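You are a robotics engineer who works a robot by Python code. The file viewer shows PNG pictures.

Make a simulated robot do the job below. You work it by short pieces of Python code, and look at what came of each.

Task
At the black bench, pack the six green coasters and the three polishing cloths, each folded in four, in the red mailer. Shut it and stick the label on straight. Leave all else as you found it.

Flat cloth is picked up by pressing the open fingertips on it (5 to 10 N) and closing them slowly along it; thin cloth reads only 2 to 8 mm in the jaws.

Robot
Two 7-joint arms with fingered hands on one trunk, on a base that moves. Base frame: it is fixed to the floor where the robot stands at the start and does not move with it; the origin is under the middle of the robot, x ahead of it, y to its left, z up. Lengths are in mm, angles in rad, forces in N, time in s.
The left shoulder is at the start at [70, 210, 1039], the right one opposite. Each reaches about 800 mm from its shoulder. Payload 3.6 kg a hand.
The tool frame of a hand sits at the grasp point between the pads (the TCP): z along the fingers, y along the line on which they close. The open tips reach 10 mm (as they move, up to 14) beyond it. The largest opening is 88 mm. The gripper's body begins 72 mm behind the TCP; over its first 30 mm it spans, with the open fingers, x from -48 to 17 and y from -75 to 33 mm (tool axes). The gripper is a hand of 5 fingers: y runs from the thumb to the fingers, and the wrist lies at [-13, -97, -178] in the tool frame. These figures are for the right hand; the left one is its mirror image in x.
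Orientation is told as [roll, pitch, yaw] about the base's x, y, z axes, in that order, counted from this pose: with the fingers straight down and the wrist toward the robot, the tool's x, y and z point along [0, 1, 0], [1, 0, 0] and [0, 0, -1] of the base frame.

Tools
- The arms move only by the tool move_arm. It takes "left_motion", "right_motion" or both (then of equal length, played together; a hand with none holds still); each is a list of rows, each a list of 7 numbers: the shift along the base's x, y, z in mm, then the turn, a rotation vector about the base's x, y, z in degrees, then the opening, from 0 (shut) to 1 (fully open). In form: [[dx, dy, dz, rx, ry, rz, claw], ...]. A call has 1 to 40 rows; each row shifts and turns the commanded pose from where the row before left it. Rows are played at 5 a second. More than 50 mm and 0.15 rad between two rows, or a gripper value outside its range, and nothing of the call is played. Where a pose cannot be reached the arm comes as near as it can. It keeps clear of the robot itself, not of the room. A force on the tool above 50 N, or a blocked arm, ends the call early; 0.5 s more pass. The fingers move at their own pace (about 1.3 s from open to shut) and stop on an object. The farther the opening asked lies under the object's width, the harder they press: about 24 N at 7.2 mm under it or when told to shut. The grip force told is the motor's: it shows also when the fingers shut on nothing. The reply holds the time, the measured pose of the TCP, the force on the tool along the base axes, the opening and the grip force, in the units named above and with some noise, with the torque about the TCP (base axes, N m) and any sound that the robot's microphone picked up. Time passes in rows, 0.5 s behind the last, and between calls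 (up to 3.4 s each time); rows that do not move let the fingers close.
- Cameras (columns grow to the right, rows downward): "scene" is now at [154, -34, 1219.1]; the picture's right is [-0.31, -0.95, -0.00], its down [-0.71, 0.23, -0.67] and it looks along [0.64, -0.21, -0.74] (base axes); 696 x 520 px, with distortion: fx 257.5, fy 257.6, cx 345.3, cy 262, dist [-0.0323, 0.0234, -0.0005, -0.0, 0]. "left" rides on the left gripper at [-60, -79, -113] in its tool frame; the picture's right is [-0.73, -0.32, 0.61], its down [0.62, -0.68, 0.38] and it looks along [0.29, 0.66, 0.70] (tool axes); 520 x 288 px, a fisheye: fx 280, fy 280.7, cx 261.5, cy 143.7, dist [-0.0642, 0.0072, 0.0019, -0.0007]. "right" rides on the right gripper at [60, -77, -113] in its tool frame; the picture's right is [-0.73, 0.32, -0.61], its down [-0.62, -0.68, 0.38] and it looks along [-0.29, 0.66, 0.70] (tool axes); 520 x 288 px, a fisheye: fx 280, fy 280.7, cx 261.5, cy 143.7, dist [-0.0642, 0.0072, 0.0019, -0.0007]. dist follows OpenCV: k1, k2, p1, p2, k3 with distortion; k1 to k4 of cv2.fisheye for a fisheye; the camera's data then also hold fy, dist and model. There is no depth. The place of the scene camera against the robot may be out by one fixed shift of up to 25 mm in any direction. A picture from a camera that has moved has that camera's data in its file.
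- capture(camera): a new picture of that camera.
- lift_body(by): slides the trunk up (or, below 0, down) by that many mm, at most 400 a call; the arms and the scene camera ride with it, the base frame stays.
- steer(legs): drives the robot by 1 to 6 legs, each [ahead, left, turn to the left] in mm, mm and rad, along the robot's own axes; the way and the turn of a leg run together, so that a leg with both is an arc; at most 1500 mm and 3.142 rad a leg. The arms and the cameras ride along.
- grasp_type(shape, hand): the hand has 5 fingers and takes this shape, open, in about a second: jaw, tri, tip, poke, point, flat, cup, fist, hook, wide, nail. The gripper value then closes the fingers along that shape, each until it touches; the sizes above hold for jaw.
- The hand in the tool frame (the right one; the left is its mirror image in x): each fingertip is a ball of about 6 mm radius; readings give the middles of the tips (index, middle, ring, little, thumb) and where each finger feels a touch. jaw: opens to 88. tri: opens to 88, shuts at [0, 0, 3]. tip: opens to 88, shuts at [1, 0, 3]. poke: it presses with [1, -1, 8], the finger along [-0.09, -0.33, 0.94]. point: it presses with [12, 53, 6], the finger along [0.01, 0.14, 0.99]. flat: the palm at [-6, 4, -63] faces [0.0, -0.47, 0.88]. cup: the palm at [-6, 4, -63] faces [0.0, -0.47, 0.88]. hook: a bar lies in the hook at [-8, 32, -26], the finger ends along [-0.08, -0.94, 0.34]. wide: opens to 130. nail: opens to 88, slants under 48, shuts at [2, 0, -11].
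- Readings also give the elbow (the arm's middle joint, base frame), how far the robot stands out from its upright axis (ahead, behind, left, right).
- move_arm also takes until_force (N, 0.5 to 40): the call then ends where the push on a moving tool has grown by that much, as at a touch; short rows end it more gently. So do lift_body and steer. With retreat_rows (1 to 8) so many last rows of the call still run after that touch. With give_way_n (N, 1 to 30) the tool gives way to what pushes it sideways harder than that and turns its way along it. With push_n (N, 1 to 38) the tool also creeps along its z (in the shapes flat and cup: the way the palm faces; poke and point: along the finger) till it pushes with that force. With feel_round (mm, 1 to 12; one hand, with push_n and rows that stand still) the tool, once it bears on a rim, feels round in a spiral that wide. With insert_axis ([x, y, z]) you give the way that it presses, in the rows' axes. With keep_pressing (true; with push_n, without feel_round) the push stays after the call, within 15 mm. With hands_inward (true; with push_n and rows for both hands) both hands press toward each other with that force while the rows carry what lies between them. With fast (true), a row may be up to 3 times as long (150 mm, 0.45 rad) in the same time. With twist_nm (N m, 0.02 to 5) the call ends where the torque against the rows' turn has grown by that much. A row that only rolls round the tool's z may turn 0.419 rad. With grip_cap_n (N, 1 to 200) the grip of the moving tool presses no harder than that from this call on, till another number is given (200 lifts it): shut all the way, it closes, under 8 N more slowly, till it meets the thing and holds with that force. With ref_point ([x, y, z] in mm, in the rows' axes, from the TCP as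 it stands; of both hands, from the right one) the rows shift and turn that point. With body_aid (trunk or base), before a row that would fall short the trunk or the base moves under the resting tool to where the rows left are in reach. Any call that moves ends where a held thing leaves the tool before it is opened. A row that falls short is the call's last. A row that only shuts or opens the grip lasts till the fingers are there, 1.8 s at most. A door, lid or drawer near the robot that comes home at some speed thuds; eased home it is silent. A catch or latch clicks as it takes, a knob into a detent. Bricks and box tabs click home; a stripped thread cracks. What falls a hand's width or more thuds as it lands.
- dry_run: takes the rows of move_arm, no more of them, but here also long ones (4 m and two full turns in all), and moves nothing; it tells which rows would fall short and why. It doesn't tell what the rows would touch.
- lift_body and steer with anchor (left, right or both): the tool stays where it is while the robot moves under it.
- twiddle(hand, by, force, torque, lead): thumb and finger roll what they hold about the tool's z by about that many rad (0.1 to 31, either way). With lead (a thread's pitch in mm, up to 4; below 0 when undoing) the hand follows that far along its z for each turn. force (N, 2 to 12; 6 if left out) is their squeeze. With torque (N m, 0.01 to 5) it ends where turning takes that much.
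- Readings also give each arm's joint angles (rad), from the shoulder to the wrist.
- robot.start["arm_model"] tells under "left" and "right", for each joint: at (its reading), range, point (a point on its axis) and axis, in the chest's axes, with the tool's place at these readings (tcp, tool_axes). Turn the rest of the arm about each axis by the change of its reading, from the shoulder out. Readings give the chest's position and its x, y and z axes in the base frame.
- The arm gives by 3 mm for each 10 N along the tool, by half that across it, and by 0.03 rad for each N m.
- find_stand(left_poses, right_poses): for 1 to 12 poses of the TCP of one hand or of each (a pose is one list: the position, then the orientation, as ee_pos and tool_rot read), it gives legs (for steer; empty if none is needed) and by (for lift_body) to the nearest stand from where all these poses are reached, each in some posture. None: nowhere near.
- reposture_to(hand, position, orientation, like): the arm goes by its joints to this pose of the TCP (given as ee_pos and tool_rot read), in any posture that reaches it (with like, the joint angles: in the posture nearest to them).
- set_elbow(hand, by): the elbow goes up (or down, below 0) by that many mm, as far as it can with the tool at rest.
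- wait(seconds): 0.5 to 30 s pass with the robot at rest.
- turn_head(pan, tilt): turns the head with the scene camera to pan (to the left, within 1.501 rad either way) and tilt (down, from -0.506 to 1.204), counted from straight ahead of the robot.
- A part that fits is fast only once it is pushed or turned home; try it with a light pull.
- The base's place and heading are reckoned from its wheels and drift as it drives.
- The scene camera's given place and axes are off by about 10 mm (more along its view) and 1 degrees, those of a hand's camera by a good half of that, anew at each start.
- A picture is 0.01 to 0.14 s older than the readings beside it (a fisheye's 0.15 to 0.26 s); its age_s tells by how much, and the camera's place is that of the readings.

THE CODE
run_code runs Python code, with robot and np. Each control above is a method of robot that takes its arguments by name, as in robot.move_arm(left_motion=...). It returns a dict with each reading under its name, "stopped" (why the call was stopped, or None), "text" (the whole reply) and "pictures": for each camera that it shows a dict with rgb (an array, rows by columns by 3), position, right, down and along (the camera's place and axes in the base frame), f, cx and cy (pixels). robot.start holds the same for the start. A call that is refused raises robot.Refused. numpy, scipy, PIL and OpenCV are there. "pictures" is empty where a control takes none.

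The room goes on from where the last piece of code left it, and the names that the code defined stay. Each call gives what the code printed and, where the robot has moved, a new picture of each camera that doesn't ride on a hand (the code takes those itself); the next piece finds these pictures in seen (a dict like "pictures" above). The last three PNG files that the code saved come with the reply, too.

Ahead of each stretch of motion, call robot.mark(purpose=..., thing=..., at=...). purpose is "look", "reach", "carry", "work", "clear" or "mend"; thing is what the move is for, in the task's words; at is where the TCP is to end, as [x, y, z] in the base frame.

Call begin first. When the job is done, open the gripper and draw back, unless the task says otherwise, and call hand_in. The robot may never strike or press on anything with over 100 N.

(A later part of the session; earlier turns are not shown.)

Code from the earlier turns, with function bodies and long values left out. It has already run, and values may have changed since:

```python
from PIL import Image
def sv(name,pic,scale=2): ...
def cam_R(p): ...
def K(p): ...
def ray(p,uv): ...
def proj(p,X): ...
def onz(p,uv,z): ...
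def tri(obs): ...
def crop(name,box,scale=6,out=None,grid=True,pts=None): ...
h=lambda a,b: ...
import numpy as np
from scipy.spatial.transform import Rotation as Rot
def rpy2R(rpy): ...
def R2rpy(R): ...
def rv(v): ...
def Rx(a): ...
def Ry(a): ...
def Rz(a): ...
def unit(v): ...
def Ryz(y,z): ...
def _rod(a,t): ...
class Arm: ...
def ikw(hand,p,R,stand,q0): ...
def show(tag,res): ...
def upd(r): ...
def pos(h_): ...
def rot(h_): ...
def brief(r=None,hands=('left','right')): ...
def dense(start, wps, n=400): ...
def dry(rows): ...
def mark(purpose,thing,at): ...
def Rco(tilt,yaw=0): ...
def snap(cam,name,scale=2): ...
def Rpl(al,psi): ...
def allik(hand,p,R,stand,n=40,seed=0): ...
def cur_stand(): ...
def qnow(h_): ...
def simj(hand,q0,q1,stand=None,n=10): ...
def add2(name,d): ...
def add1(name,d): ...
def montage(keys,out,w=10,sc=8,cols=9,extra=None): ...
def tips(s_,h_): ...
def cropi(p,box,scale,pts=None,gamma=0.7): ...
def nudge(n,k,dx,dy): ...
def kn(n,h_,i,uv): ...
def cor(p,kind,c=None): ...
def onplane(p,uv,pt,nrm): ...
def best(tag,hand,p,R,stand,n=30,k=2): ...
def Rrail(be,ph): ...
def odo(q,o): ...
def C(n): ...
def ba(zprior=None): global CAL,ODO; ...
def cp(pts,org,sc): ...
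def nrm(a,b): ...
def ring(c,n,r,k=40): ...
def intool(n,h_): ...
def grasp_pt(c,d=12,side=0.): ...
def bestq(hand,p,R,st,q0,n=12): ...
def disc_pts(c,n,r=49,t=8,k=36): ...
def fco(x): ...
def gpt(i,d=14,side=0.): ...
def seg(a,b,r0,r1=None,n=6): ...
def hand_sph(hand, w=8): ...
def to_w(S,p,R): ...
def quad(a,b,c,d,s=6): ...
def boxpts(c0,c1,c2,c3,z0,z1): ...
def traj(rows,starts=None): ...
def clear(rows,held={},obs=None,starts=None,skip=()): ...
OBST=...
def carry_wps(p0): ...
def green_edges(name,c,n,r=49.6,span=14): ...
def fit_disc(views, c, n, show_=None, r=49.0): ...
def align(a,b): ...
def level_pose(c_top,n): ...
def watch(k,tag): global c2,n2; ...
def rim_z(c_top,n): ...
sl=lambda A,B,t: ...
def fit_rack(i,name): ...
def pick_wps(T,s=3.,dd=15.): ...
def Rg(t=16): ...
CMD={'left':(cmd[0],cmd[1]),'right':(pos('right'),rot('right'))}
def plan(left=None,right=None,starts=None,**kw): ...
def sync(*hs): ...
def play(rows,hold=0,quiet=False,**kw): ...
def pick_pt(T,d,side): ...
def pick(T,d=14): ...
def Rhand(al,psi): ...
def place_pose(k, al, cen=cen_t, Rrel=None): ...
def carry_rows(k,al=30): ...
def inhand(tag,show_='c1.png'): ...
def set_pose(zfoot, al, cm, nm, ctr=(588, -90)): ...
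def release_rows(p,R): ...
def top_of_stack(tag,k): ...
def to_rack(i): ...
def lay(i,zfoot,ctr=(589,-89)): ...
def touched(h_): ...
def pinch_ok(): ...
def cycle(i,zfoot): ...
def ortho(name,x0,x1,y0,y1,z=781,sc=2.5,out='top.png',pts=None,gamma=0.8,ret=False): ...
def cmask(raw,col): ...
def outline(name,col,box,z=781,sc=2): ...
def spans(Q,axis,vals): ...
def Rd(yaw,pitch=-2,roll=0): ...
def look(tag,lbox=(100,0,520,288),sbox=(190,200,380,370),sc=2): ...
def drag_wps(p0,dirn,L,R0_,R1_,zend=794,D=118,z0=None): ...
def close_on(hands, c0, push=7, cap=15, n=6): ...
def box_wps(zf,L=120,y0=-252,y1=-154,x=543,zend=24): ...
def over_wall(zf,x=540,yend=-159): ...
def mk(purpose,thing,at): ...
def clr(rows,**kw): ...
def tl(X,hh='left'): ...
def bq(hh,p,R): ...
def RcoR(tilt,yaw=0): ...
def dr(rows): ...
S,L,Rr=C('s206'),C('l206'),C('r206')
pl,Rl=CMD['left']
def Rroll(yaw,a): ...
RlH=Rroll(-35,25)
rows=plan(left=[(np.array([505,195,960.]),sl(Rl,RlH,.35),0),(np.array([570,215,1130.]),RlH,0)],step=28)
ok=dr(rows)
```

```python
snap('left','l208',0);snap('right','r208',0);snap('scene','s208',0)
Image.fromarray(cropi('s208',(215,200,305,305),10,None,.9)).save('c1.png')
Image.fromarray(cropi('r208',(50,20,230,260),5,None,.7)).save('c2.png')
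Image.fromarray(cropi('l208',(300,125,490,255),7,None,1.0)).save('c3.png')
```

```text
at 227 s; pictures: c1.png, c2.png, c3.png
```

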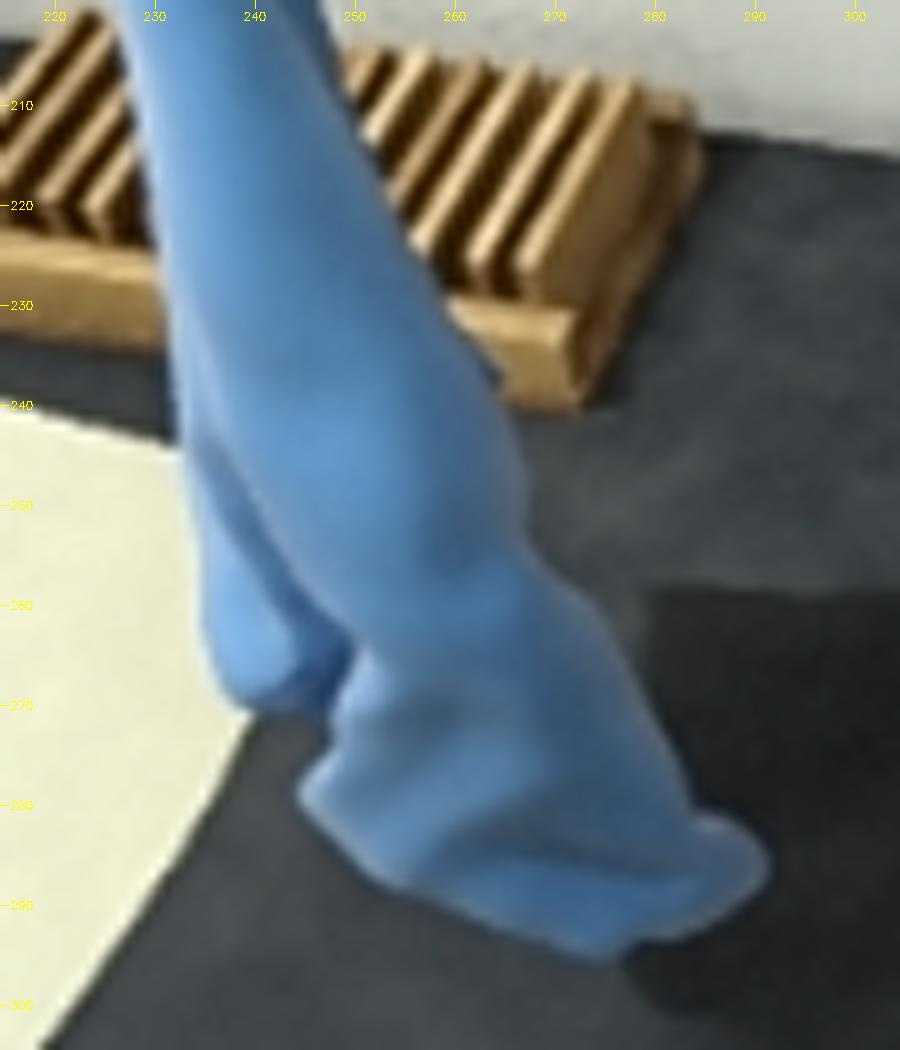

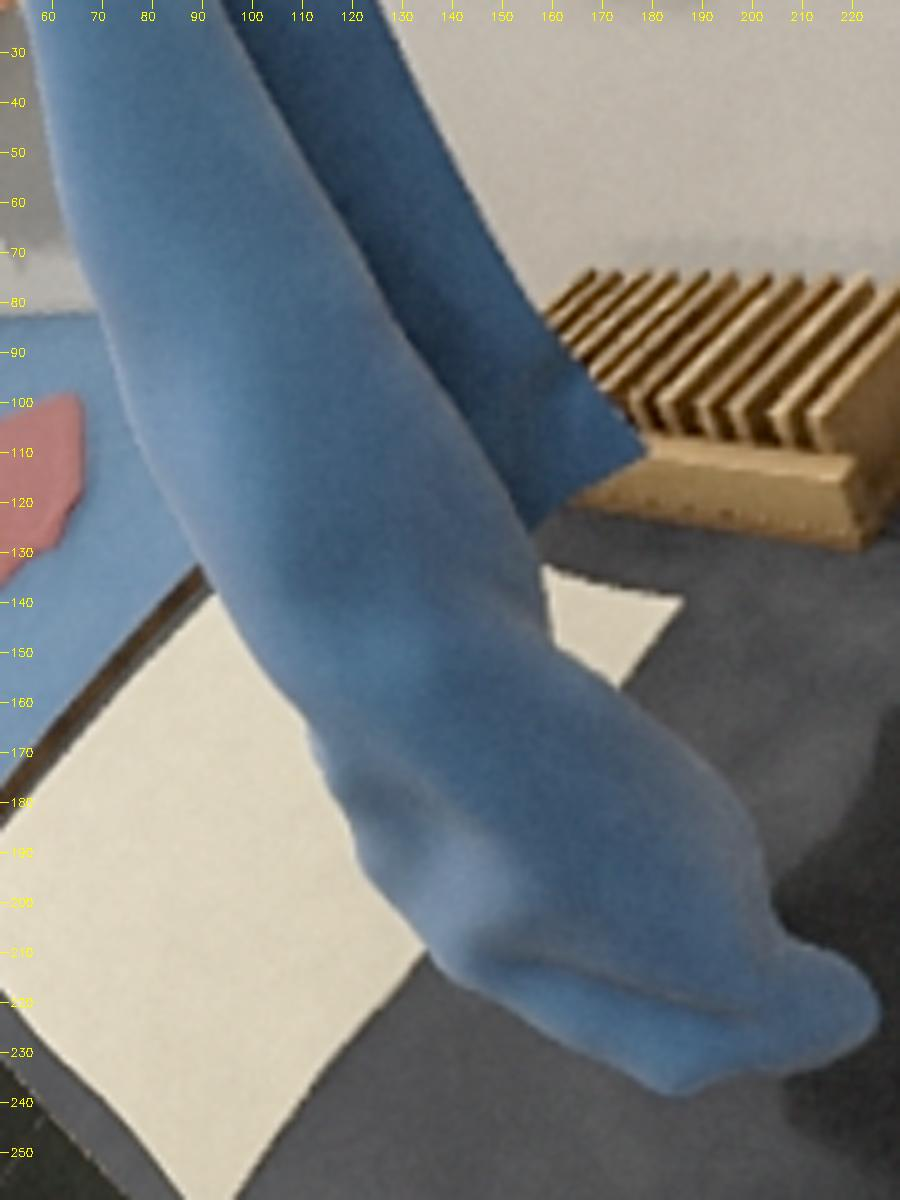

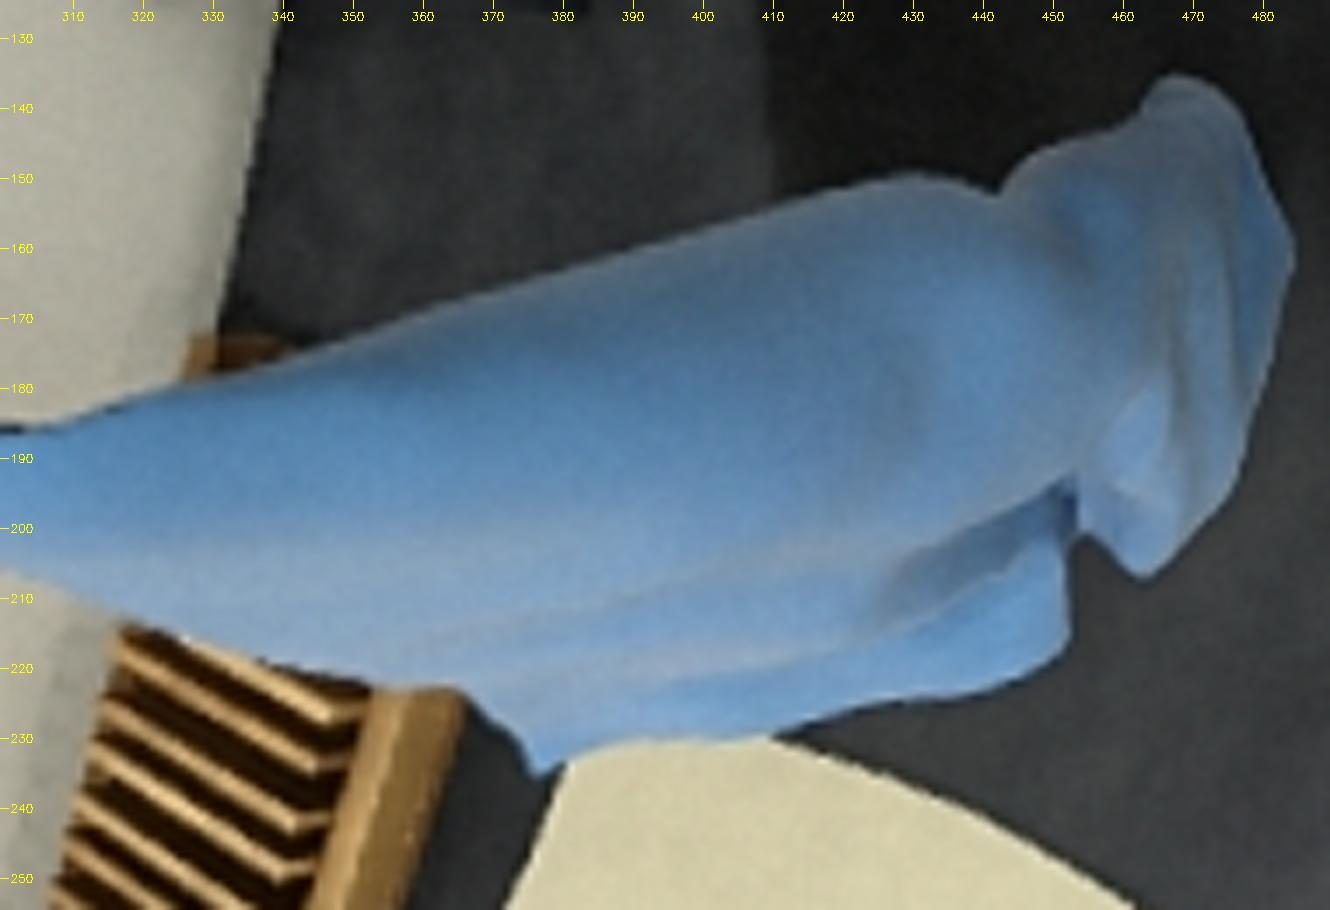

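```python
S,L,Rr=C('s208'),C('l208'),C('r208')
for nm,obs in {'bot':[(S,(274,295.5)),(Rr,(185,238)),(L,(484,161))],'botR':[(S,(291,286)),(Rr,(225,220)),(L,(468,135))],'botL':[(S,(244.5,279)),(L,(463,207))],
 'cornerR':[(S,(264.5,238)),(Rr,(179,110))],'lobe':[(S,(238,269.5)),(L,(451,218))]}.items():
    X,e=tri(obs);print(nm,X,e,'dist to pinch',np.linalg.norm(X-pos('left')).round(0))
p0=pos('left')
for nm,c,uv in [('r',Rr,(179,110)),('l',L,(376,235.5))]:
    d=ray(c,uv)
    for t in range(200,420,20):
        X=c['position']+d*t;print(nm,t,X.round(0),np.linalg.norm(X-p0).round(0),'S',proj(S,X).round(0),'L',proj(L,X).round(0),'R',proj(Rr,X).round(0))
```

```text
bot [525.2 178.4 834.9] [1.4 2.  1.3] dist to pinch 301.0
botR [556.  149.3 834.1] [1.8 2.7 1.3] dist to pinch 304.0
botL [529.1 233.9 878.8] [1.1 1.1] dist to pinch 255.0
cornerR [627.8 220.1 902.8] [1.1 1.1] dist to pinch 235.0
lobe [535.9 245.2 899.1] [0.2 0.2] dist to pinch 236.0
r 200 [574. 160. 951.] 187.0 S [280. 243.] L [421. 130.] R [179. 110.]
r 220 [586. 173. 941.] 195.0 S [277. 241.] L [414. 142.] R [179. 110.]
r 240 [597. 185. 931.] 203.0 S [273. 240.] L [407. 153.] R [179. 110.]
r 260 [609. 198. 921.] 214.0 S [270. 239.] L [401. 163.] R [179. 110.]
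r 280 [620. 211. 911.] 225.0 S [267. 238.] L [396. 172.] R [179. 110.]
r 300 [632. 224. 900.] 238.0 S [264. 237.] L [390. 180.] R [179. 110.]
r 320 [644. 236. 890.] 252.0 S [261. 236.] L [385. 188.] R [179. 110.]
r 340 [655. 249. 880.] 266.0 S [259. 235.] L [381. 195.] R [179. 110.]
r 360 [667. 262. 870.] 281.0 S [256. 234.] L [377. 201.] R [179. 110.]
r 380 [678. 275. 860.] 297.0 S [254. 233.] L [373. 206.] R [179. 110.]
r 400 [690. 288. 850.] 313.0 S [252. 232.] L [369. 212.] R [179. 110.]
l 200 [ 546.  241. 1042.] 95.0 S [216. 210.] L [376. 236.] R [47. 34.]
l 220 [ 556.  248. 1026.] 110.0 S [219. 214.] L [376. 236.] R [61. 45.]
l 240 [ 566.  254. 1010.] 127.0 S [221. 217.] L [376. 236.] R [73. 56.]
l 260 [576. 261. 994.] 144.0 S [223. 220.] L [376. 236.] R [85. 66.]
l 280 [586. 267. 978.] 162.0 S [225. 222.] L [376. 236.] R [95. 74.]
l 300 [596. 274. 962.] 180.0 S [227. 225.] L [376. 236.] R [105.  82.]
l 320 [606. 280. 946.] 199.0 S [228. 227.] L [376. 236.] R [114.  89.]
l 340 [616. 287. 930.] 218.0 S [230. 229.] L [376. 236.] R [122.  95.]
l 360 [625. 293. 913.] 237.0 S [231. 231.] L [376. 236.] R [130. 101.]
l 380 [635. 300. 897.] 256.0 S [233. 233.] L [376. 236.] R [136. 107.]
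l 400 [645. 306. 881.] 276.0 S [234. 235.] L [376. 236.] R [143. 111.]
at 227 s; pictures: none, as the robot has not moved
```

```python
sync('left','right');st=cur_stand();pl,Rl=CMD['left']
for y,a in [(-90,0),(-90,-20),(-110,0),(-110,-20),(-125,-20),(-90,20),(-110,15)]:
    R=Rroll(y,a)
    for p in [(570,215,1130),(530,230,1130)]:
        print(y,a,p,bq('left',p,R),end=' | ')
        rows=plan(left=[(np.array(p,float),R,0)],step=28);dr(rows)
for y in (100,115,130):
  for t in (0,20,40):
    print(y,t,bq('right',(580,170,915),RcoR(t,y)))
```

```text
-90 0 (570, 215, 1130) None | 10 left hand would fall short: row 2, 3, 4, 5, 6, 7, 8, 9 (row 2: joint 7 at its end (1 is at the shoulder); short by 0.0 mm and 0.087 rad; another posture of the arm reaches the last pose; with body_aid the robot looks for a place from which the rows are in reach)
-90 0 (530, 230, 1130) None | 10 left hand would fall short: row 2, 3, 4, 5, 6, 7, 8, 9 (row 2: joint 7 at its end (1 is at the shoulder); short by 3.0 mm and 0.087 rad; another posture of the arm reaches the last pose; with body_aid the robot looks for a place from which the rows are in reach)
-90 -20 (570, 215, 1130) None | 11 left hand would fall short: row 2, 3, 4, 5, 6, 7, 8, 9, 10 (row 2: joint 7 at its end (1 is at the shoulder); short by 1.0 mm and 0.087 rad; the last pose is in reach with the trunk moved by 200.0 mm; with body_aid the robot looks for a place from which the rows are in reach)
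-90 -20 (530, 230, 1130) None | 11 left hand would fall short: row 2, 3, 4, 5, 6, 7, 8, 9, 10 (row 2: joint 7 at its end (1 is at the shoulder); short by 3.0 mm and 0.087 rad; the last pose is in reach with the trunk moved by 150.0 mm; with body_aid the robot looks for a place from which the rows are in reach)
-110 0 (570, 215, 1130) None | 12 left hand would fall short: row 2, 3, 4, 5, 6, 7, 8, 9, 10, 11, 12 (row 2: joint 7 at its end (1 is at the shoulder); short by 1.0 mm and 0.105 rad; the last pose is in reach with the trunk moved by 100.0 mm; with body_aid the robot looks for a place from which the rows are in reach)
-110 0 (530, 230, 1130) None | 12 left hand would fall short: row 2, 3, 4, 5, 6, 7, 8, 9, 10, 11, 12 (row 2: joint 7 at its end (1 is at the shoulder); short by 3.0 mm and 0.105 rad; the last pose is in reach with the trunk moved by 100.0 mm; with body_aid the robot looks for a place from which the rows are in reach)
-110 -20 (570, 215, 1130) None | 13 left hand would fall short: row 2, 3, 4, 5, 6, 7, 8, 9, 10, 11, 12, 13 (row 2: joint 7 at its end (1 is at the shoulder); short by 0.0 mm and 0.105 rad; no clear posture reaches the last pose from here; it does with the base 100.0 mm ahead and 0.0 to the left and the trunk moved by 150.0; with body_aid the robot looks for a place from which the rows are in reach)
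-110 -20 (530, 230, 1130) None | 13 left hand would fall short: row 2, 3, 4, 5, 6, 7, 8, 9, 10, 11, 12, 13 (row 2: joint 7 at its end (1 is at the shoulder); short by 3.0 mm and 0.105 rad; the last pose is in reach with the trunk moved by 250.0 mm; with body_aid the robot looks for a place from which the rows are in reach)
-125 -20 (570, 215, 1130) None | 15 left hand would fall short: row 2, 3, 4, 5, 6, 7, 8, 9, 10, 11, 12, 13, 14, 15 (row 2: joint 7 at its end (1 is at the shoulder); short by 0.0 mm and 0.087 rad; no clear posture reaches the last pose from here; it does with the base 200.0 mm ahead and 0.0 to the left and the trunk moved by 150.0; with body_aid the robot looks for a place from which the rows are in reach)
-125 -20 (530, 230, 1130) None | 15 left hand would fall short: row 2, 3, 4, 5, 6, 7, 8, 9, 10, 11, 12, 13, 14, 15 (row 2: joint 7 at its end (1 is at the shoulder); short by 2.0 mm and 0.087 rad; no clear posture reaches the last pose from here; it does with the base 71.0 mm ahead and 71.0 to the left and the trunk moved by 150.0; with body_aid the robot looks for a place from which the rows are in reach)
-90 20 (570, 215, 1130) None | 9 left hand would fall short: row 2, 3, 4, 5, 6, 7, 8 (row 2: joint 7 at its end (1 is at the shoulder); short by 1.0 mm and 0.087 rad; another posture of the arm reaches the last pose; with body_aid the robot looks for a place from which the rows are in reach)
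-90 20 (530, 230, 1130) None | 9 left hand would fall short: row 2, 3, 4, 5, 6, 7, 8 (row 2: joint 7 at its end (1 is at the shoulder); short by 4.0 mm and 0.087 rad; another posture of the arm reaches the last pose; with body_aid the robot looks for a place from which the rows are in reach)
-110 15 (570, 215, 1130) None | 12 left hand would fall short: row 2, 3, 4, 5, 6, 7, 8, 9, 10, 11 (row 2: joint 7 at its end (1 is at the shoulder); short by 1.0 mm and 0.087 rad; another posture of the arm reaches the last pose; with body_aid the robot looks for a place from which the rows are in reach)
-110 15 (530, 230, 1130) None | 12 left hand would fall short: row 2, 3, 4, 5, 6, 7, 8, 9, 10, 11 (row 2: joint 7 at its end (1 is at the shoulder); short by 3.0 mm and 0.087 rad; another posture of the arm reaches the last pose; with body_aid the robot looks for a place from which the rows are in reach)
100 0 (0.65, [0.63, 0.41, -1.07, 1.73, -0.04, -0.16, 2.35])
100 20 (0.67, [0.94, 0.49, -1.31, 1.84, 0.24, -0.5, 2.17])
100 40 (0.64, [1.43, 0.44, -1.73, 1.87, 0.46, -0.72, 2.27])
115 0 (0.88, [1.03, 0.48, -1.52, 1.55, 0.69, 0.22, 1.96])
115 20 (0.84, [1.28, 0.51, -1.68, 1.68, 0.6, -0.08, 2.05])
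115 40 (0.77, [1.43, 0.46, -1.7, 1.74, 0.89, -0.43, 1.71])
130 0 (0.67, [1.29, 0.37, -1.85, 1.29, 0.54, 0.62, 2.34])
130 20 (0.77, [1.04, 0.41, -1.27, 1.44, 2.09, -0.54, 0.28])
130 40 (0.83, [1.37, 0.43, -1.61, 1.55, 1.76, -0.45, 0.68])
at 227 s; pictures: scene
```

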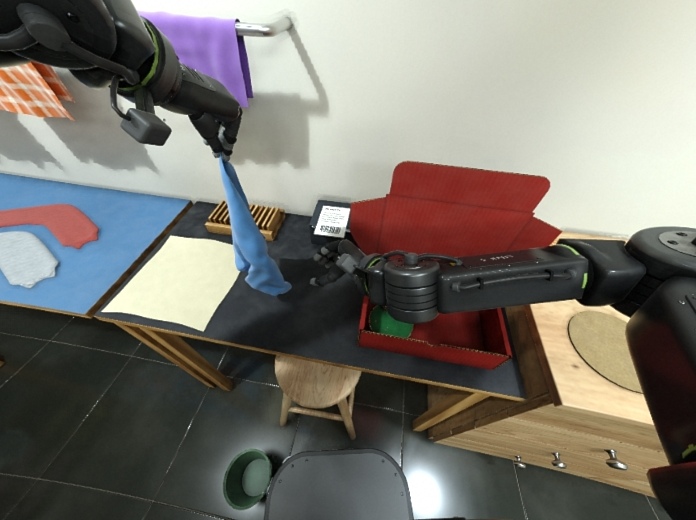

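```python
Apin=pos('left');D=np.array([627.8,220.1,902.8])
for uv in [(165,119),(155,127)]:
    d=ray(Rr,uv)
    for t in range(240,345,8):
        X=Rr['position']+d*t;s=np.linalg.norm(X-D);print(uv,t,X.round(0),'s',s.round(0),'excess',(np.linalg.norm(X-Apin)-np.hypot(235,s)).round(1))
def armclear(hh,p,R,q0=None):
    r=bestq(hh,np.array(p,float),R,st,qnow(hh) if q0 is None else q0)
    if r is None: return None
    J=r[1][3];pts=np.vstack([np.linspace(J[3],J[5],15),np.linspace(J[5],J[6],4)])
    return round(float(r[0]),2),r[1][0].round(2),{k:round(float(OBST[k].query(pts)[0].min())) for k in('lid','box','disp')}
for p in [(534,295,915),(560,273,935)]:
    for t,y in [(30,140),(25,135),(30,150)]:
        print(p,t,y,armclear('right',p,RcoR(t,y)))
for p in [(490,285,1125),(500,285,1130),(480,290,1120)]:
    rows=plan(left=[(np.array(p,float),Rl,0)],step=28);dr(rows)
```

```text
(165, 119) 240 [586. 194. 929.] s 56.0 excess -39.1
(165, 119) 248 [590. 199. 925.] s 49.0 excess -33.5
(165, 119) 256 [594. 205. 921.] s 41.0 excess -27.9
(165, 119) 264 [599. 210. 917.] s 34.0 excess -22.4
(165, 119) 272 [603. 215. 913.] s 27.0 excess -16.9
(165, 119) 280 [607. 221. 909.] s 21.0 excess -11.5
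(165, 119) 288 [611. 226. 905.] s 18.0 excess -6.2
(165, 119) 296 [616. 232. 901.] s 17.0 excess -1.0
(165, 119) 304 [620. 237. 897.] s 20.0 excess 4.0
(165, 119) 312 [624. 242. 892.] s 25.0 excess 9.0
(165, 119) 320 [628. 248. 888.] s 31.0 excess 13.8
(165, 119) 328 [633. 253. 884.] s 38.0 excess 18.5
(165, 119) 336 [637. 259. 880.] s 46.0 excess 23.0
(165, 119) 344 [641. 264. 876.] s 53.0 excess 27.4
(155, 127) 240 [577. 199. 928.] s 61.0 excess -39.4
(155, 127) 248 [581. 205. 923.] s 54.0 excess -33.9
(155, 127) 256 [585. 211. 919.] s 47.0 excess -28.3
(155, 127) 264 [588. 216. 915.] s 41.0 excess -22.8
(155, 127) 272 [592. 222. 911.] s 36.0 excess -17.4
(155, 127) 280 [596. 227. 907.] s 32.0 excess -12.1
(155, 127) 288 [600. 233. 903.] s 30.0 excess -6.8
(155, 127) 296 [604. 238. 899.] s 30.0 excess -1.6
(155, 127) 304 [608. 244. 894.] s 32.0 excess 3.4
(155, 127) 312 [612. 250. 890.] s 36.0 excess 8.3
(155, 127) 320 [616. 255. 886.] s 41.0 excess 13.1
(155, 127) 328 [620. 261. 882.] s 46.0 excess 17.8
(155, 127) 336 [624. 266. 878.] s 53.0 excess 22.3
(155, 127) 344 [628. 272. 874.] s 60.0 excess 26.6
(534, 295, 915) 30 140 (0.42, array([ 1.21,  0.02, -1.42,  1.12,  2.02, -0.59,  0.29]), {'lid': 82, 'box': 147, 'disp': 164})
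(534, 295, 915) 25 135 (0.46, array([ 1.15,  0.05, -1.39,  1.2 ,  1.96, -0.49,  0.4 ]), {'lid': 87, 'box': 131, 'disp': 162})
(534, 295, 915) 30 150 (0.3, array([ 1.21, -0.1 , -1.35,  0.86,  2.2 , -0.85, -0.02]), {'lid': 72, 'box': 152, 'disp': 151})
(560, 273, 935) 30 140 (0.47, array([ 1.25,  0.07, -1.4 ,  1.11,  2.1 , -0.66,  0.24]), {'lid': 53, 'box': 163, 'disp': 160})
(560, 273, 935) 25 135 (0.5, array([ 1.17,  0.1 , -1.34,  1.19,  2.  , -0.58,  0.36]), {'lid': 58, 'box': 146, 'disp': 156})
(560, 273, 935) 30 150 (0.34, array([ 1.26, -0.06, -1.34,  0.83,  2.25, -0.93, -0.04]), {'lid': 44, 'box': 167, 'disp': 149})
6 every row is in reach
6 every row is in reach
6 every row is in reach
at 227 s; pictures: scene
```

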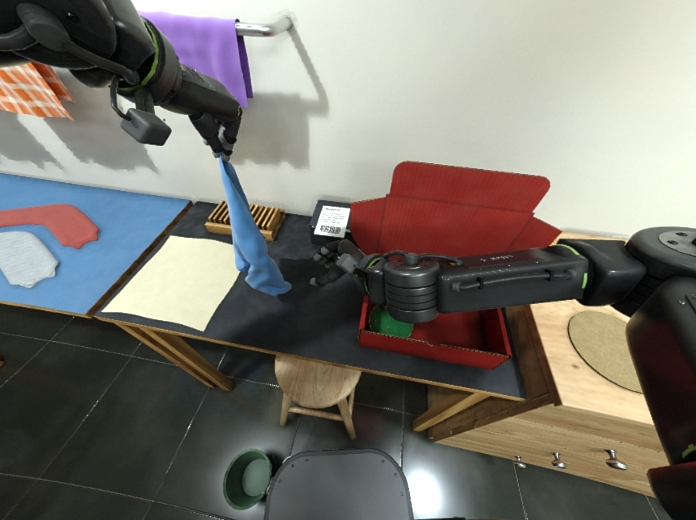

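```python
sync('left','right')
sh=np.array([-75,35,0.]);D1=D+sh
RrD=RcoR(25,124);pr1=D1-RrD[:,2]*38+RrD[:,0]*14
print(pr1,armclear('right',pr1,RrD))
pl,Rl=CMD['left'];pr,Rr_=CMD['right']
rows=plan(left=[(pl+sh*.62,Rl,0),(pl+sh,Rl,0)],right=[(np.array([555,135,935.]),sl(Rr_,RrD,.5),.45),(pr1,RrD,.42)],n=12)
ok=dr(rows);clr(rows)
if ok:
    mk('mend','blue polishing cloth',D1)
    r=play(rows,hold=3)
    look('209',sbox=(150,140,330,340))
```

```text
[568.75 231.45 931.55] (0.71, array([ 1.34,  0.31, -1.65,  1.48,  1.83, -0.2 ,  0.81]), {'lid': 66, 'box': 148, 'disp': 163})
12 every row is in reach
   near ('right', 'lid') 19 mm at row 12 [582.0, 39.0, 995.0]
{'r:lid': (19, 12)}
t 229.6 stopped: None
  left [495.2, 250.9, 1130.2] [0.438, -0.002, -0.607] F [-0.2, -1.7, -3.9] w 0.0 gf 15.2 q [2.32, 1.13, -1.73, 2.24, -1.58, 1.28, -2.9] elb [197.0, 471.0, 1222.0]
  right [568.6, 231.8, 932.0] [1.129, -0.003, 0.595] F [0.4, 4.3, 1.2] w 37.7 gf 0.0 q [1.57, 0.26, -1.96, 1.5, 0.66, 0.07, 2.2] elb [506.0, -223.0, 1106.9]
  ! left_mean force: [-0.35, -1.7, -3.99]
  ! right_mean force: [0.46, 4.53, 0.81]
  ! left joints allow a turn about the tool's z of: [0.0, -1.92]
  ! right joints allow a turn about the tool's z of: [0.524, -1.396]
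at 231 s; pictures: scene, c2.png, c1.png
```

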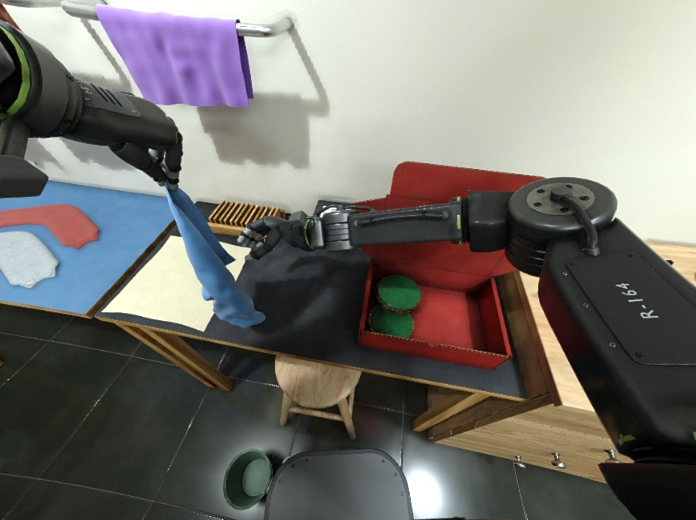

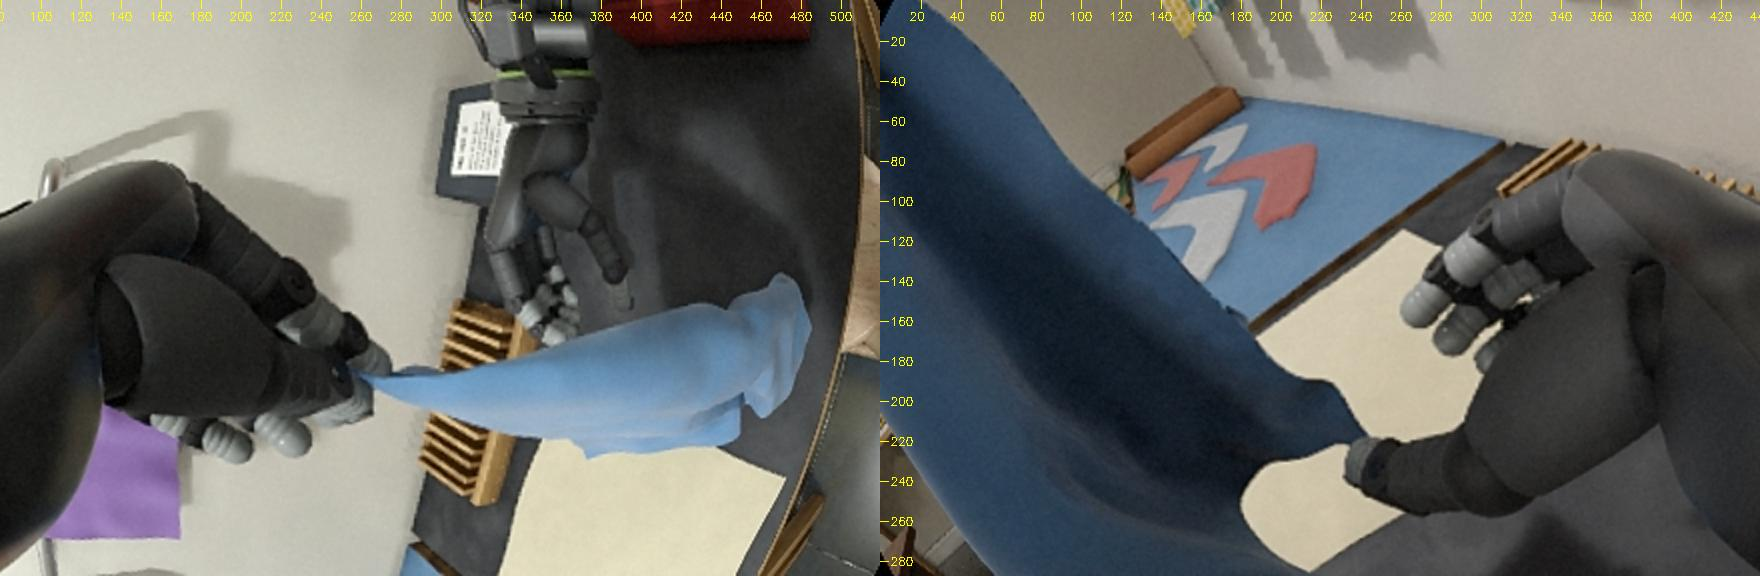

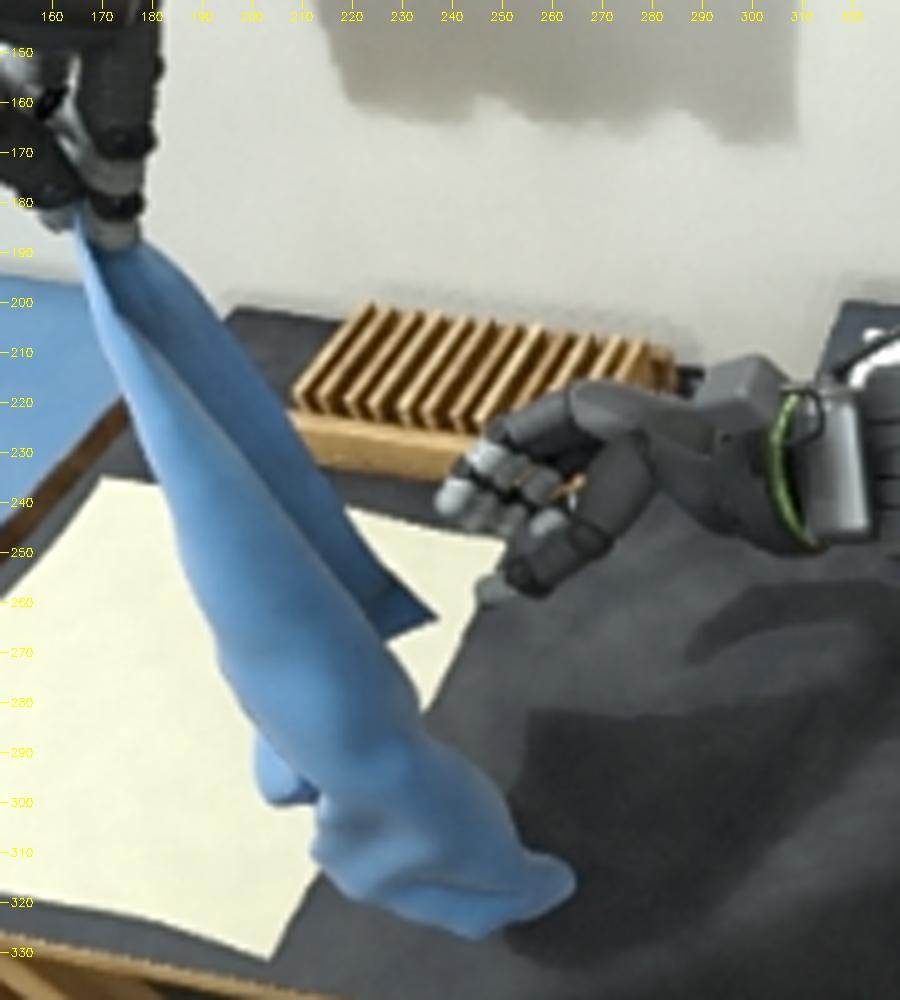

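```python
snap('left','l210',0);snap('right','r210',0);snap('scene','s210',0)
Image.fromarray(cropi('s210',(200,215,290,290),10,None,.8)).save('c1.png')
Image.fromarray(cropi('r210',(120,110,320,288),5,None,.6)).save('c2.png')
```

```text
at 233 s; pictures: c1.png, c2.png
```

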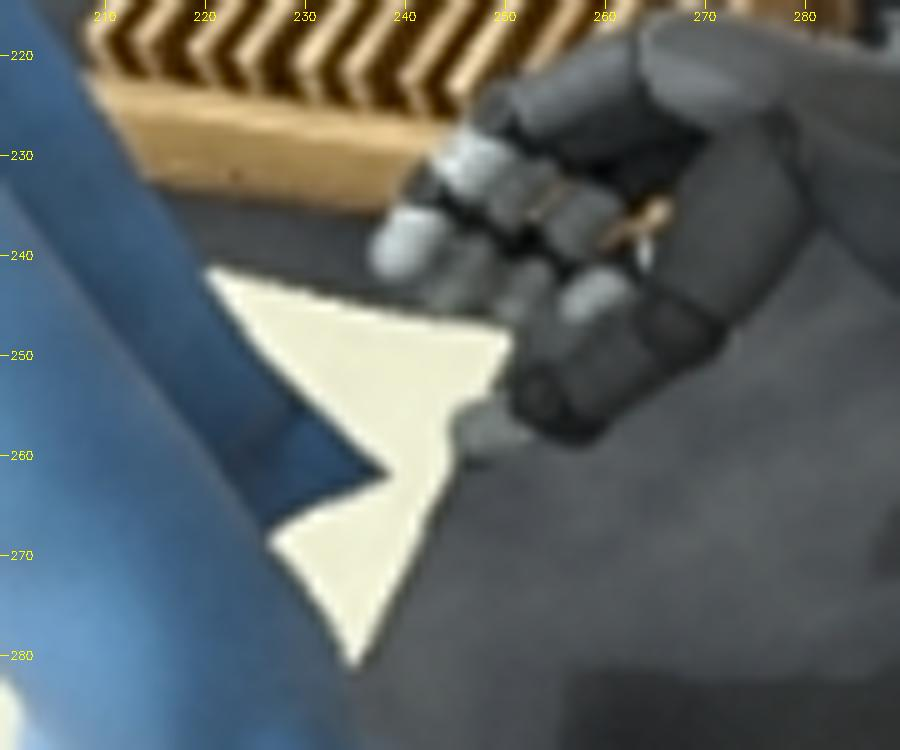

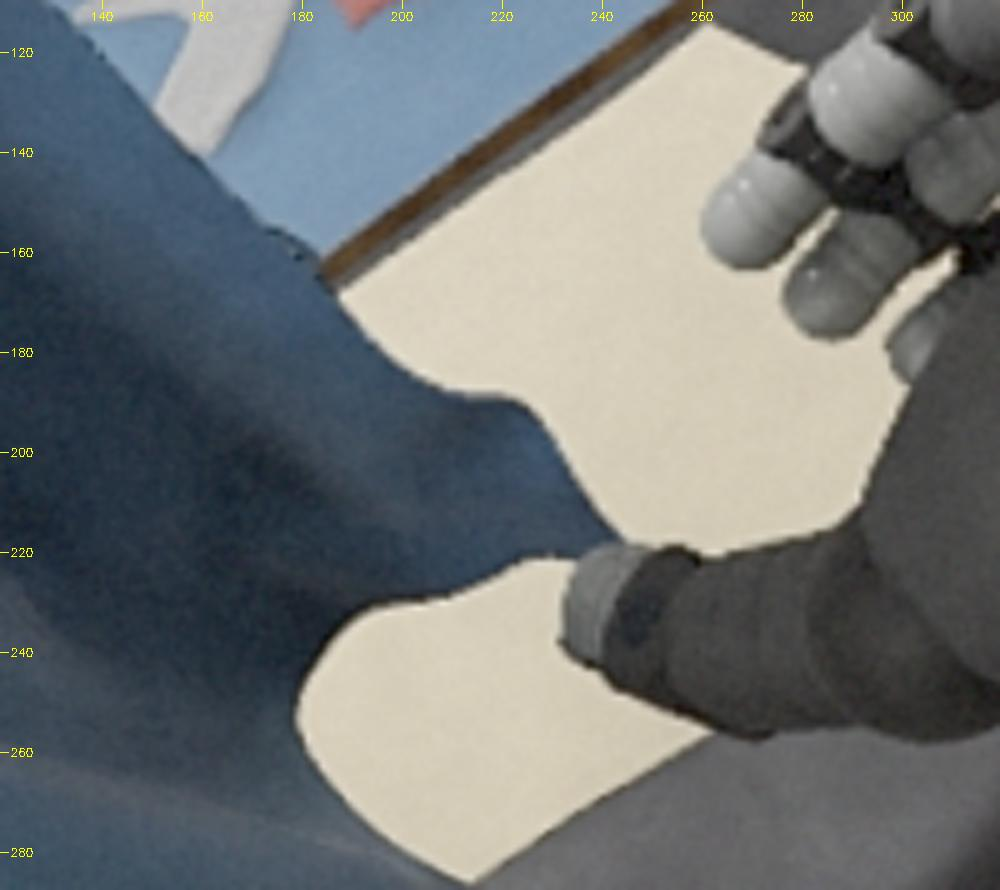

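```python
S,L,Rr=C('s210'),C('l210'),C('r210')
X,e=tri([(S,(238.5,262)),(Rr,(249,224))]);print(X,e,tl(X,'right'));Dc=X
def curve3(c1,pts1,c2,pts2,hh='right'):
    # match points of one picture with a polyline in the other
    P2=np.vstack([np.linspace(a,b,30) for a,b in zip(pts2[:-1],pts2[1:])]);out=[]
    for uv in pts1:
        res=[tri([(c1,uv),(c2,tuple(q))]) for q in P2];i=int(np.argmin([r_[1].sum() for r_ in res]))
        print(uv,P2[i].round(0),res[i][0],res[i][1],tl(res[i][0],hh));out.append(res[i][0])
    return out
curve3(S,[(233,257),(227,251),(220,241.5)],Rr,[(245,219),(235,205),(228,193),(222,189),(210,187),(198,181),(187,168),(160,140),(135,115)])
curve3(S,[(233,264.3),(227,268)],Rr,[(245,223),(228,221),(220,225),(210,229),(193,231),(183,240),(179,252)])
```

```text
[551.8 250.2 903.1] [0.4 0.4] [-15.6  -3.7  34.6]
(233, 257) [235. 204.] [552.7 258.2 916.6] [0.1 0.1] [-0.8  1.6 34.4]
(227, 251) [204. 184.] [545.8 258.9 942.1] [0. 0.] [24.2 -3.7 27.5]
(220, 241.5) [169. 150.] [542.1 260.4 971.8] [0. 0.] [52.5 -5.8 17.8]
(233, 264.3) [237. 222.] [546.6 261.  900.3] [0. 0.] [-13.   -1.9  46.6]
(227, 268) [232. 221.] [544.4 277.3 887.8] [0. 0.] [-18.1   5.3  65.2]
at 233 s; pictures: none, as the robot has not moved
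```

```python
sync('right')
pr2=pos('right')+rot('right')@np.array([1.5,-2,48])
mk('mend','blue polishing cloth',pr2)
rows=plan(right=[(pr2,rot('right'),.3)],step=16)
rows['right_motion']+=[[0,0,0,0,0,0,.12],[0,0,0,0,0,0,0]]
r=play(rows,hold=2,grip_cap_n=15)
print(r['right_fingertips'])
look('211',sbox=(150,140,330,340))
```

```text
t 236.0 stopped: None
  right [542.1, 267.4, 912.6] [1.129, -0.003, 0.595] F [1.1, 4.3, 1.4] w 0.0 gf 15.6 q [1.45, 0.18, -1.87, 1.46, 0.64, -0.03, 2.14] elb [502.0, -198.0, 1074.0]
  ! left_mean force: [-0.41, -1.65, -4.19]
  ! right_mean force: [1.26, 4.51, 1.15]
  ! right joints allow a turn about the tool's z of: [0.524, -1.396]
[[8.1, 0.7, 3.1], [-7.8, 0.5, 4.9], [-22.6, -0.6, 0.0], [-35.1, 1.4, -10.5], [-0.4, -5.2, 4.0]]
at 238 s; pictures: scene, c2.png, c1.png
```

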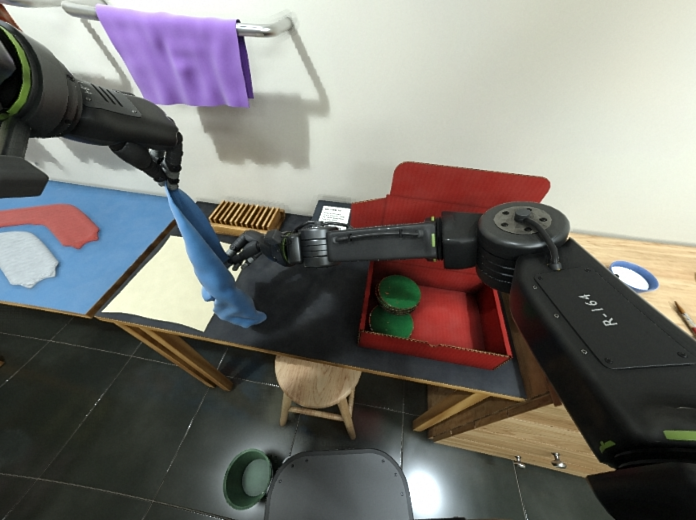

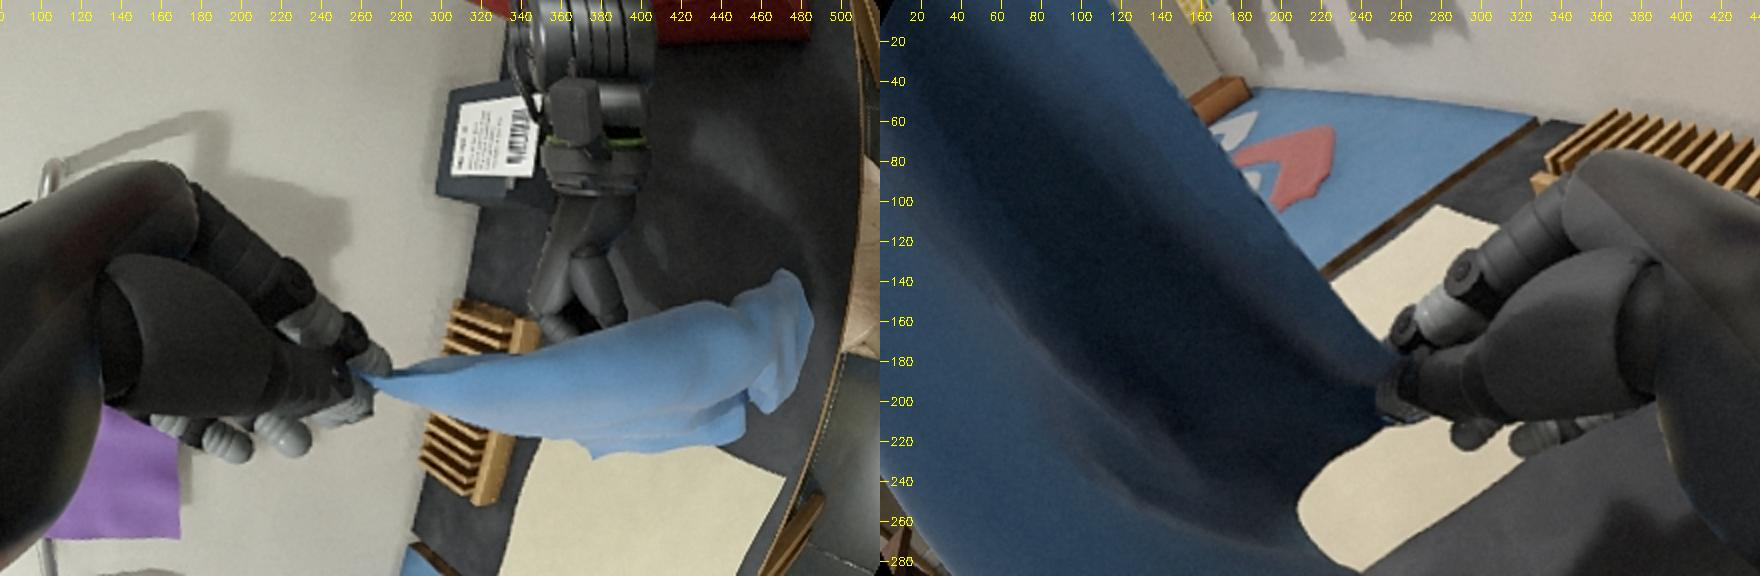

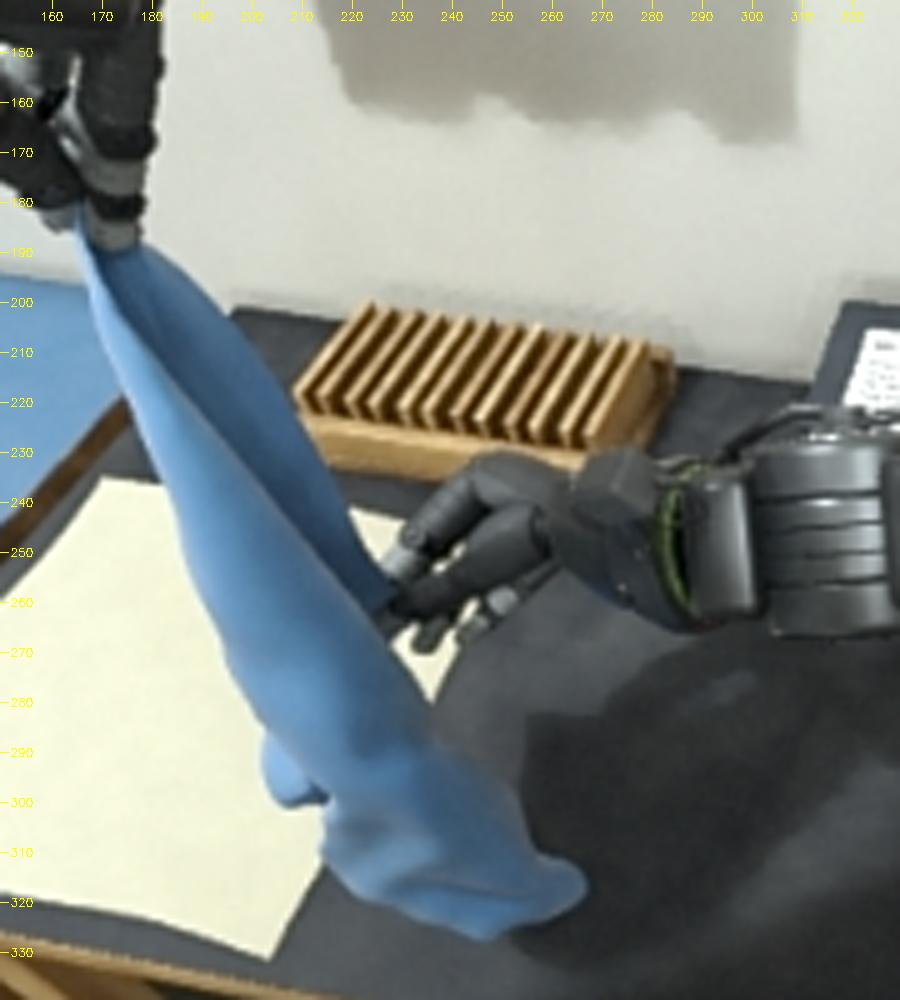

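```python
sync('left','right');st=cur_stand()
pl,Rl=CMD['left'];pr,Rr_=CMD['right']
for y,p_ in [(-50,-45),(-60,-40),(-40,-45),(-50,-30),(-70,-45)]:
    print(y,p_,bq('left',(560,300,1060),Rd(y,p_)),bq('left',(590,300,800),Rd(y,p_)),bq('left',(480,300,900),Rd(y,p_)))
for y in (5,20):print(y,bq('right',(560,90,1060),Rd(y,0)),bq('right',(480,90,900),Rd(y,0)),bq('right',(590,90,800),Rd(y,0)))
RlS=Rd(-50,-40);RrS=Rd(12,-5)
plS=np.array([560,303,1060.]);prS=np.array([560,93,1060.])
v0=pr-pl;Lw=[];Rw=[]
for t in (.25,.5,.75,1):
    c=pl+(plS-pl)*t+[0,0,25*np.sin(np.pi*t)]
    d=v0/np.linalg.norm(v0)*(1-t)+np.array([0,-1,0.])*t;d/=np.linalg.norm(d)
    Lw.append((c,sl(Rl,RlS,t),0));Rw.append((c+d*(205 if t<1 else 210),sl(Rr_,RrS,t),0))
rows=plan(left=Lw,right=Rw,step=28,rstep=7)
ok=dr(rows);clr(rows)
print([round(float(np.linalg.norm(pr+np.sum(np.array(rows['right_motion'])[:i,:3],0)-pl-np.sum(np.array(rows['left_motion'])[:i,:3],0)))) for i in range(len(rows['left_motion'])+1)])
```

```text
-50 -45 None (0.28, [1.42, 0.95, -2.29, 1.31, -2.38, -0.92, -2.55]) (0.19, [-0.9, 1.72, 0.28, 1.92, -2.67, -0.7, -2.4])
-60 -40 None (0.15, [1.5, 0.84, -2.41, 1.17, -2.51, -1.05, -2.4]) (0.31, [-0.84, 2.01, 0.09, 1.82, -2.55, -0.91, -2.46])
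-40 -45 None (0.34, [1.23, 1.08, -1.98, 1.48, -2.35, -0.67, -2.66]) (0.25, [0.48, 1.58, -1.05, 2.05, -2.62, -0.48, -2.48])
-50 -30 None (0.12, [1.64, 0.94, -2.45, 1.44, -2.52, -0.66, -2.38]) (0.4, [-0.62, 2.15, -0.14, 2.0, -2.27, -0.67, -2.6])
-70 -45 (0.05, [2.21, 1.06, -2.51, 1.48, -2.81, -1.15, -1.85]) (0.05, [1.34, 0.74, -2.27, 0.86, -2.63, -1.36, -2.3]) (0.07, [-1.08, 2.02, 0.32, 1.64, -2.67, -1.14, -2.39])
5 (0.36, [2.53, 0.06, -2.2, 1.82, 1.78, -0.97, 1.66]) (0.31, [2.22, -0.09, -2.2, 2.1, 1.26, -1.07, 2.34]) (0.32, [1.73, 0.07, -2.22, 1.7, 0.94, -1.1, 2.04])
20 (0.42, [2.46, 0.18, -2.15, 1.87, 1.68, -0.89, 1.44]) (0.35, [2.15, 0.04, -2.18, 2.16, 1.07, -1.03, 2.14]) (0.41, [1.68, 0.18, -2.16, 1.74, 0.81, -0.99, 1.79])
12 left hand would fall short: row 3, 4, 5, 6, 7, 8, 9, 10, 11, 12 (row 3: joint 7 at its end (1 is at the shoulder); short by 5.0 mm and 0.052 rad; another posture of the arm reaches the last pose; with body_aid the robot looks for a place from which the rows are in reach)
{}
[223, 217, 210, 205, 203, 203, 205, 204, 205, 204, 205, 208, 210]
at 242 s; pictures: scene
```

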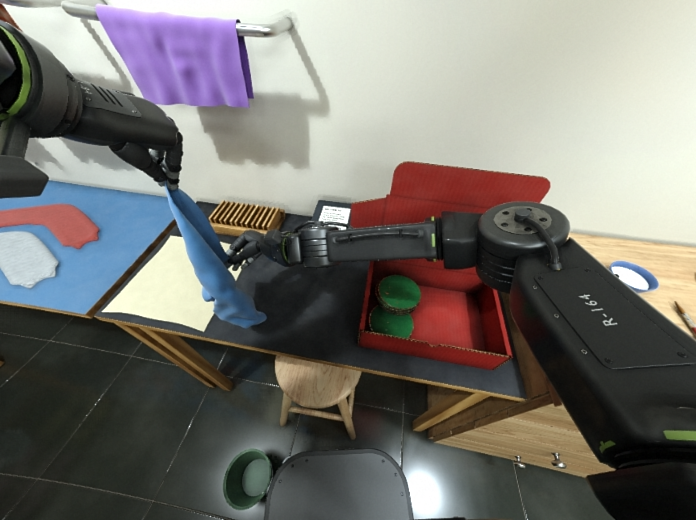

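```python
def spread_rows(RlS):
    Lw=[];Rw=[]
    for t in (.25,.5,.75,1):
        c=pl+(plS-pl)*t+[0,0,15*np.sin(np.pi*t)]
        d=v0/np.linalg.norm(v0)*(1-t)+np.array([0,-1,0.])*t;d/=np.linalg.norm(d)
        Lw.append((c,sl(Rl,RlS,t),0));Rw.append((c+d*(207 if t<1 else 212),sl(Rr_,RrS,t),0))
    return plan(left=Lw,right=Rw,step=26,rstep=7)
for o in [(-25,-25,-30),(-15,-25,-30),(-5,-20,-30),(-5,-10,-20)]:
    rows=spread_rows(Rd(*o));print(o,end=' ');ok=dr(rows)
    if ok:break
clr(rows)
if ok:
    mk('mend','blue polishing cloth',prS)
    r=play(rows,hold=3)
    look('212',sbox=(170,130,370,340))
```

```text
(-25, -25, -30) 13 every row is in reach
{}
t 249.6 stopped: None
  left [559.5, 302.8, 1059.5] [-0.567, -0.375, -0.211] F [0.6, -1.4, -2.3] w 0.0 gf 15.1 q [0.67, 1.15, -0.3, 1.88, -1.33, 0.98, -3.01] elb [181.0, 480.0, 1030.0]
  right [559.6, 91.4, 1059.9] [0.005, -0.082, 0.211] F [0.4, -0.7, -0.9] w 0.0 gf 14.9 q [2.42, 0.18, -2.07, 1.92, 1.52, -1.06, 1.7] elb [413.0, -216.0, 1338.0]
  ! left_mean force: [0.76, -1.07, -2.25]
  ! right_mean force: [0.35, -0.69, -0.8]
  ! left joints allow a turn about the tool's z of: [0.0, -2.269]
  ! right joints allow a turn about the tool's z of: [1.047, -2.269]
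at 251 s; pictures: scene, c2.png, c1.png
```

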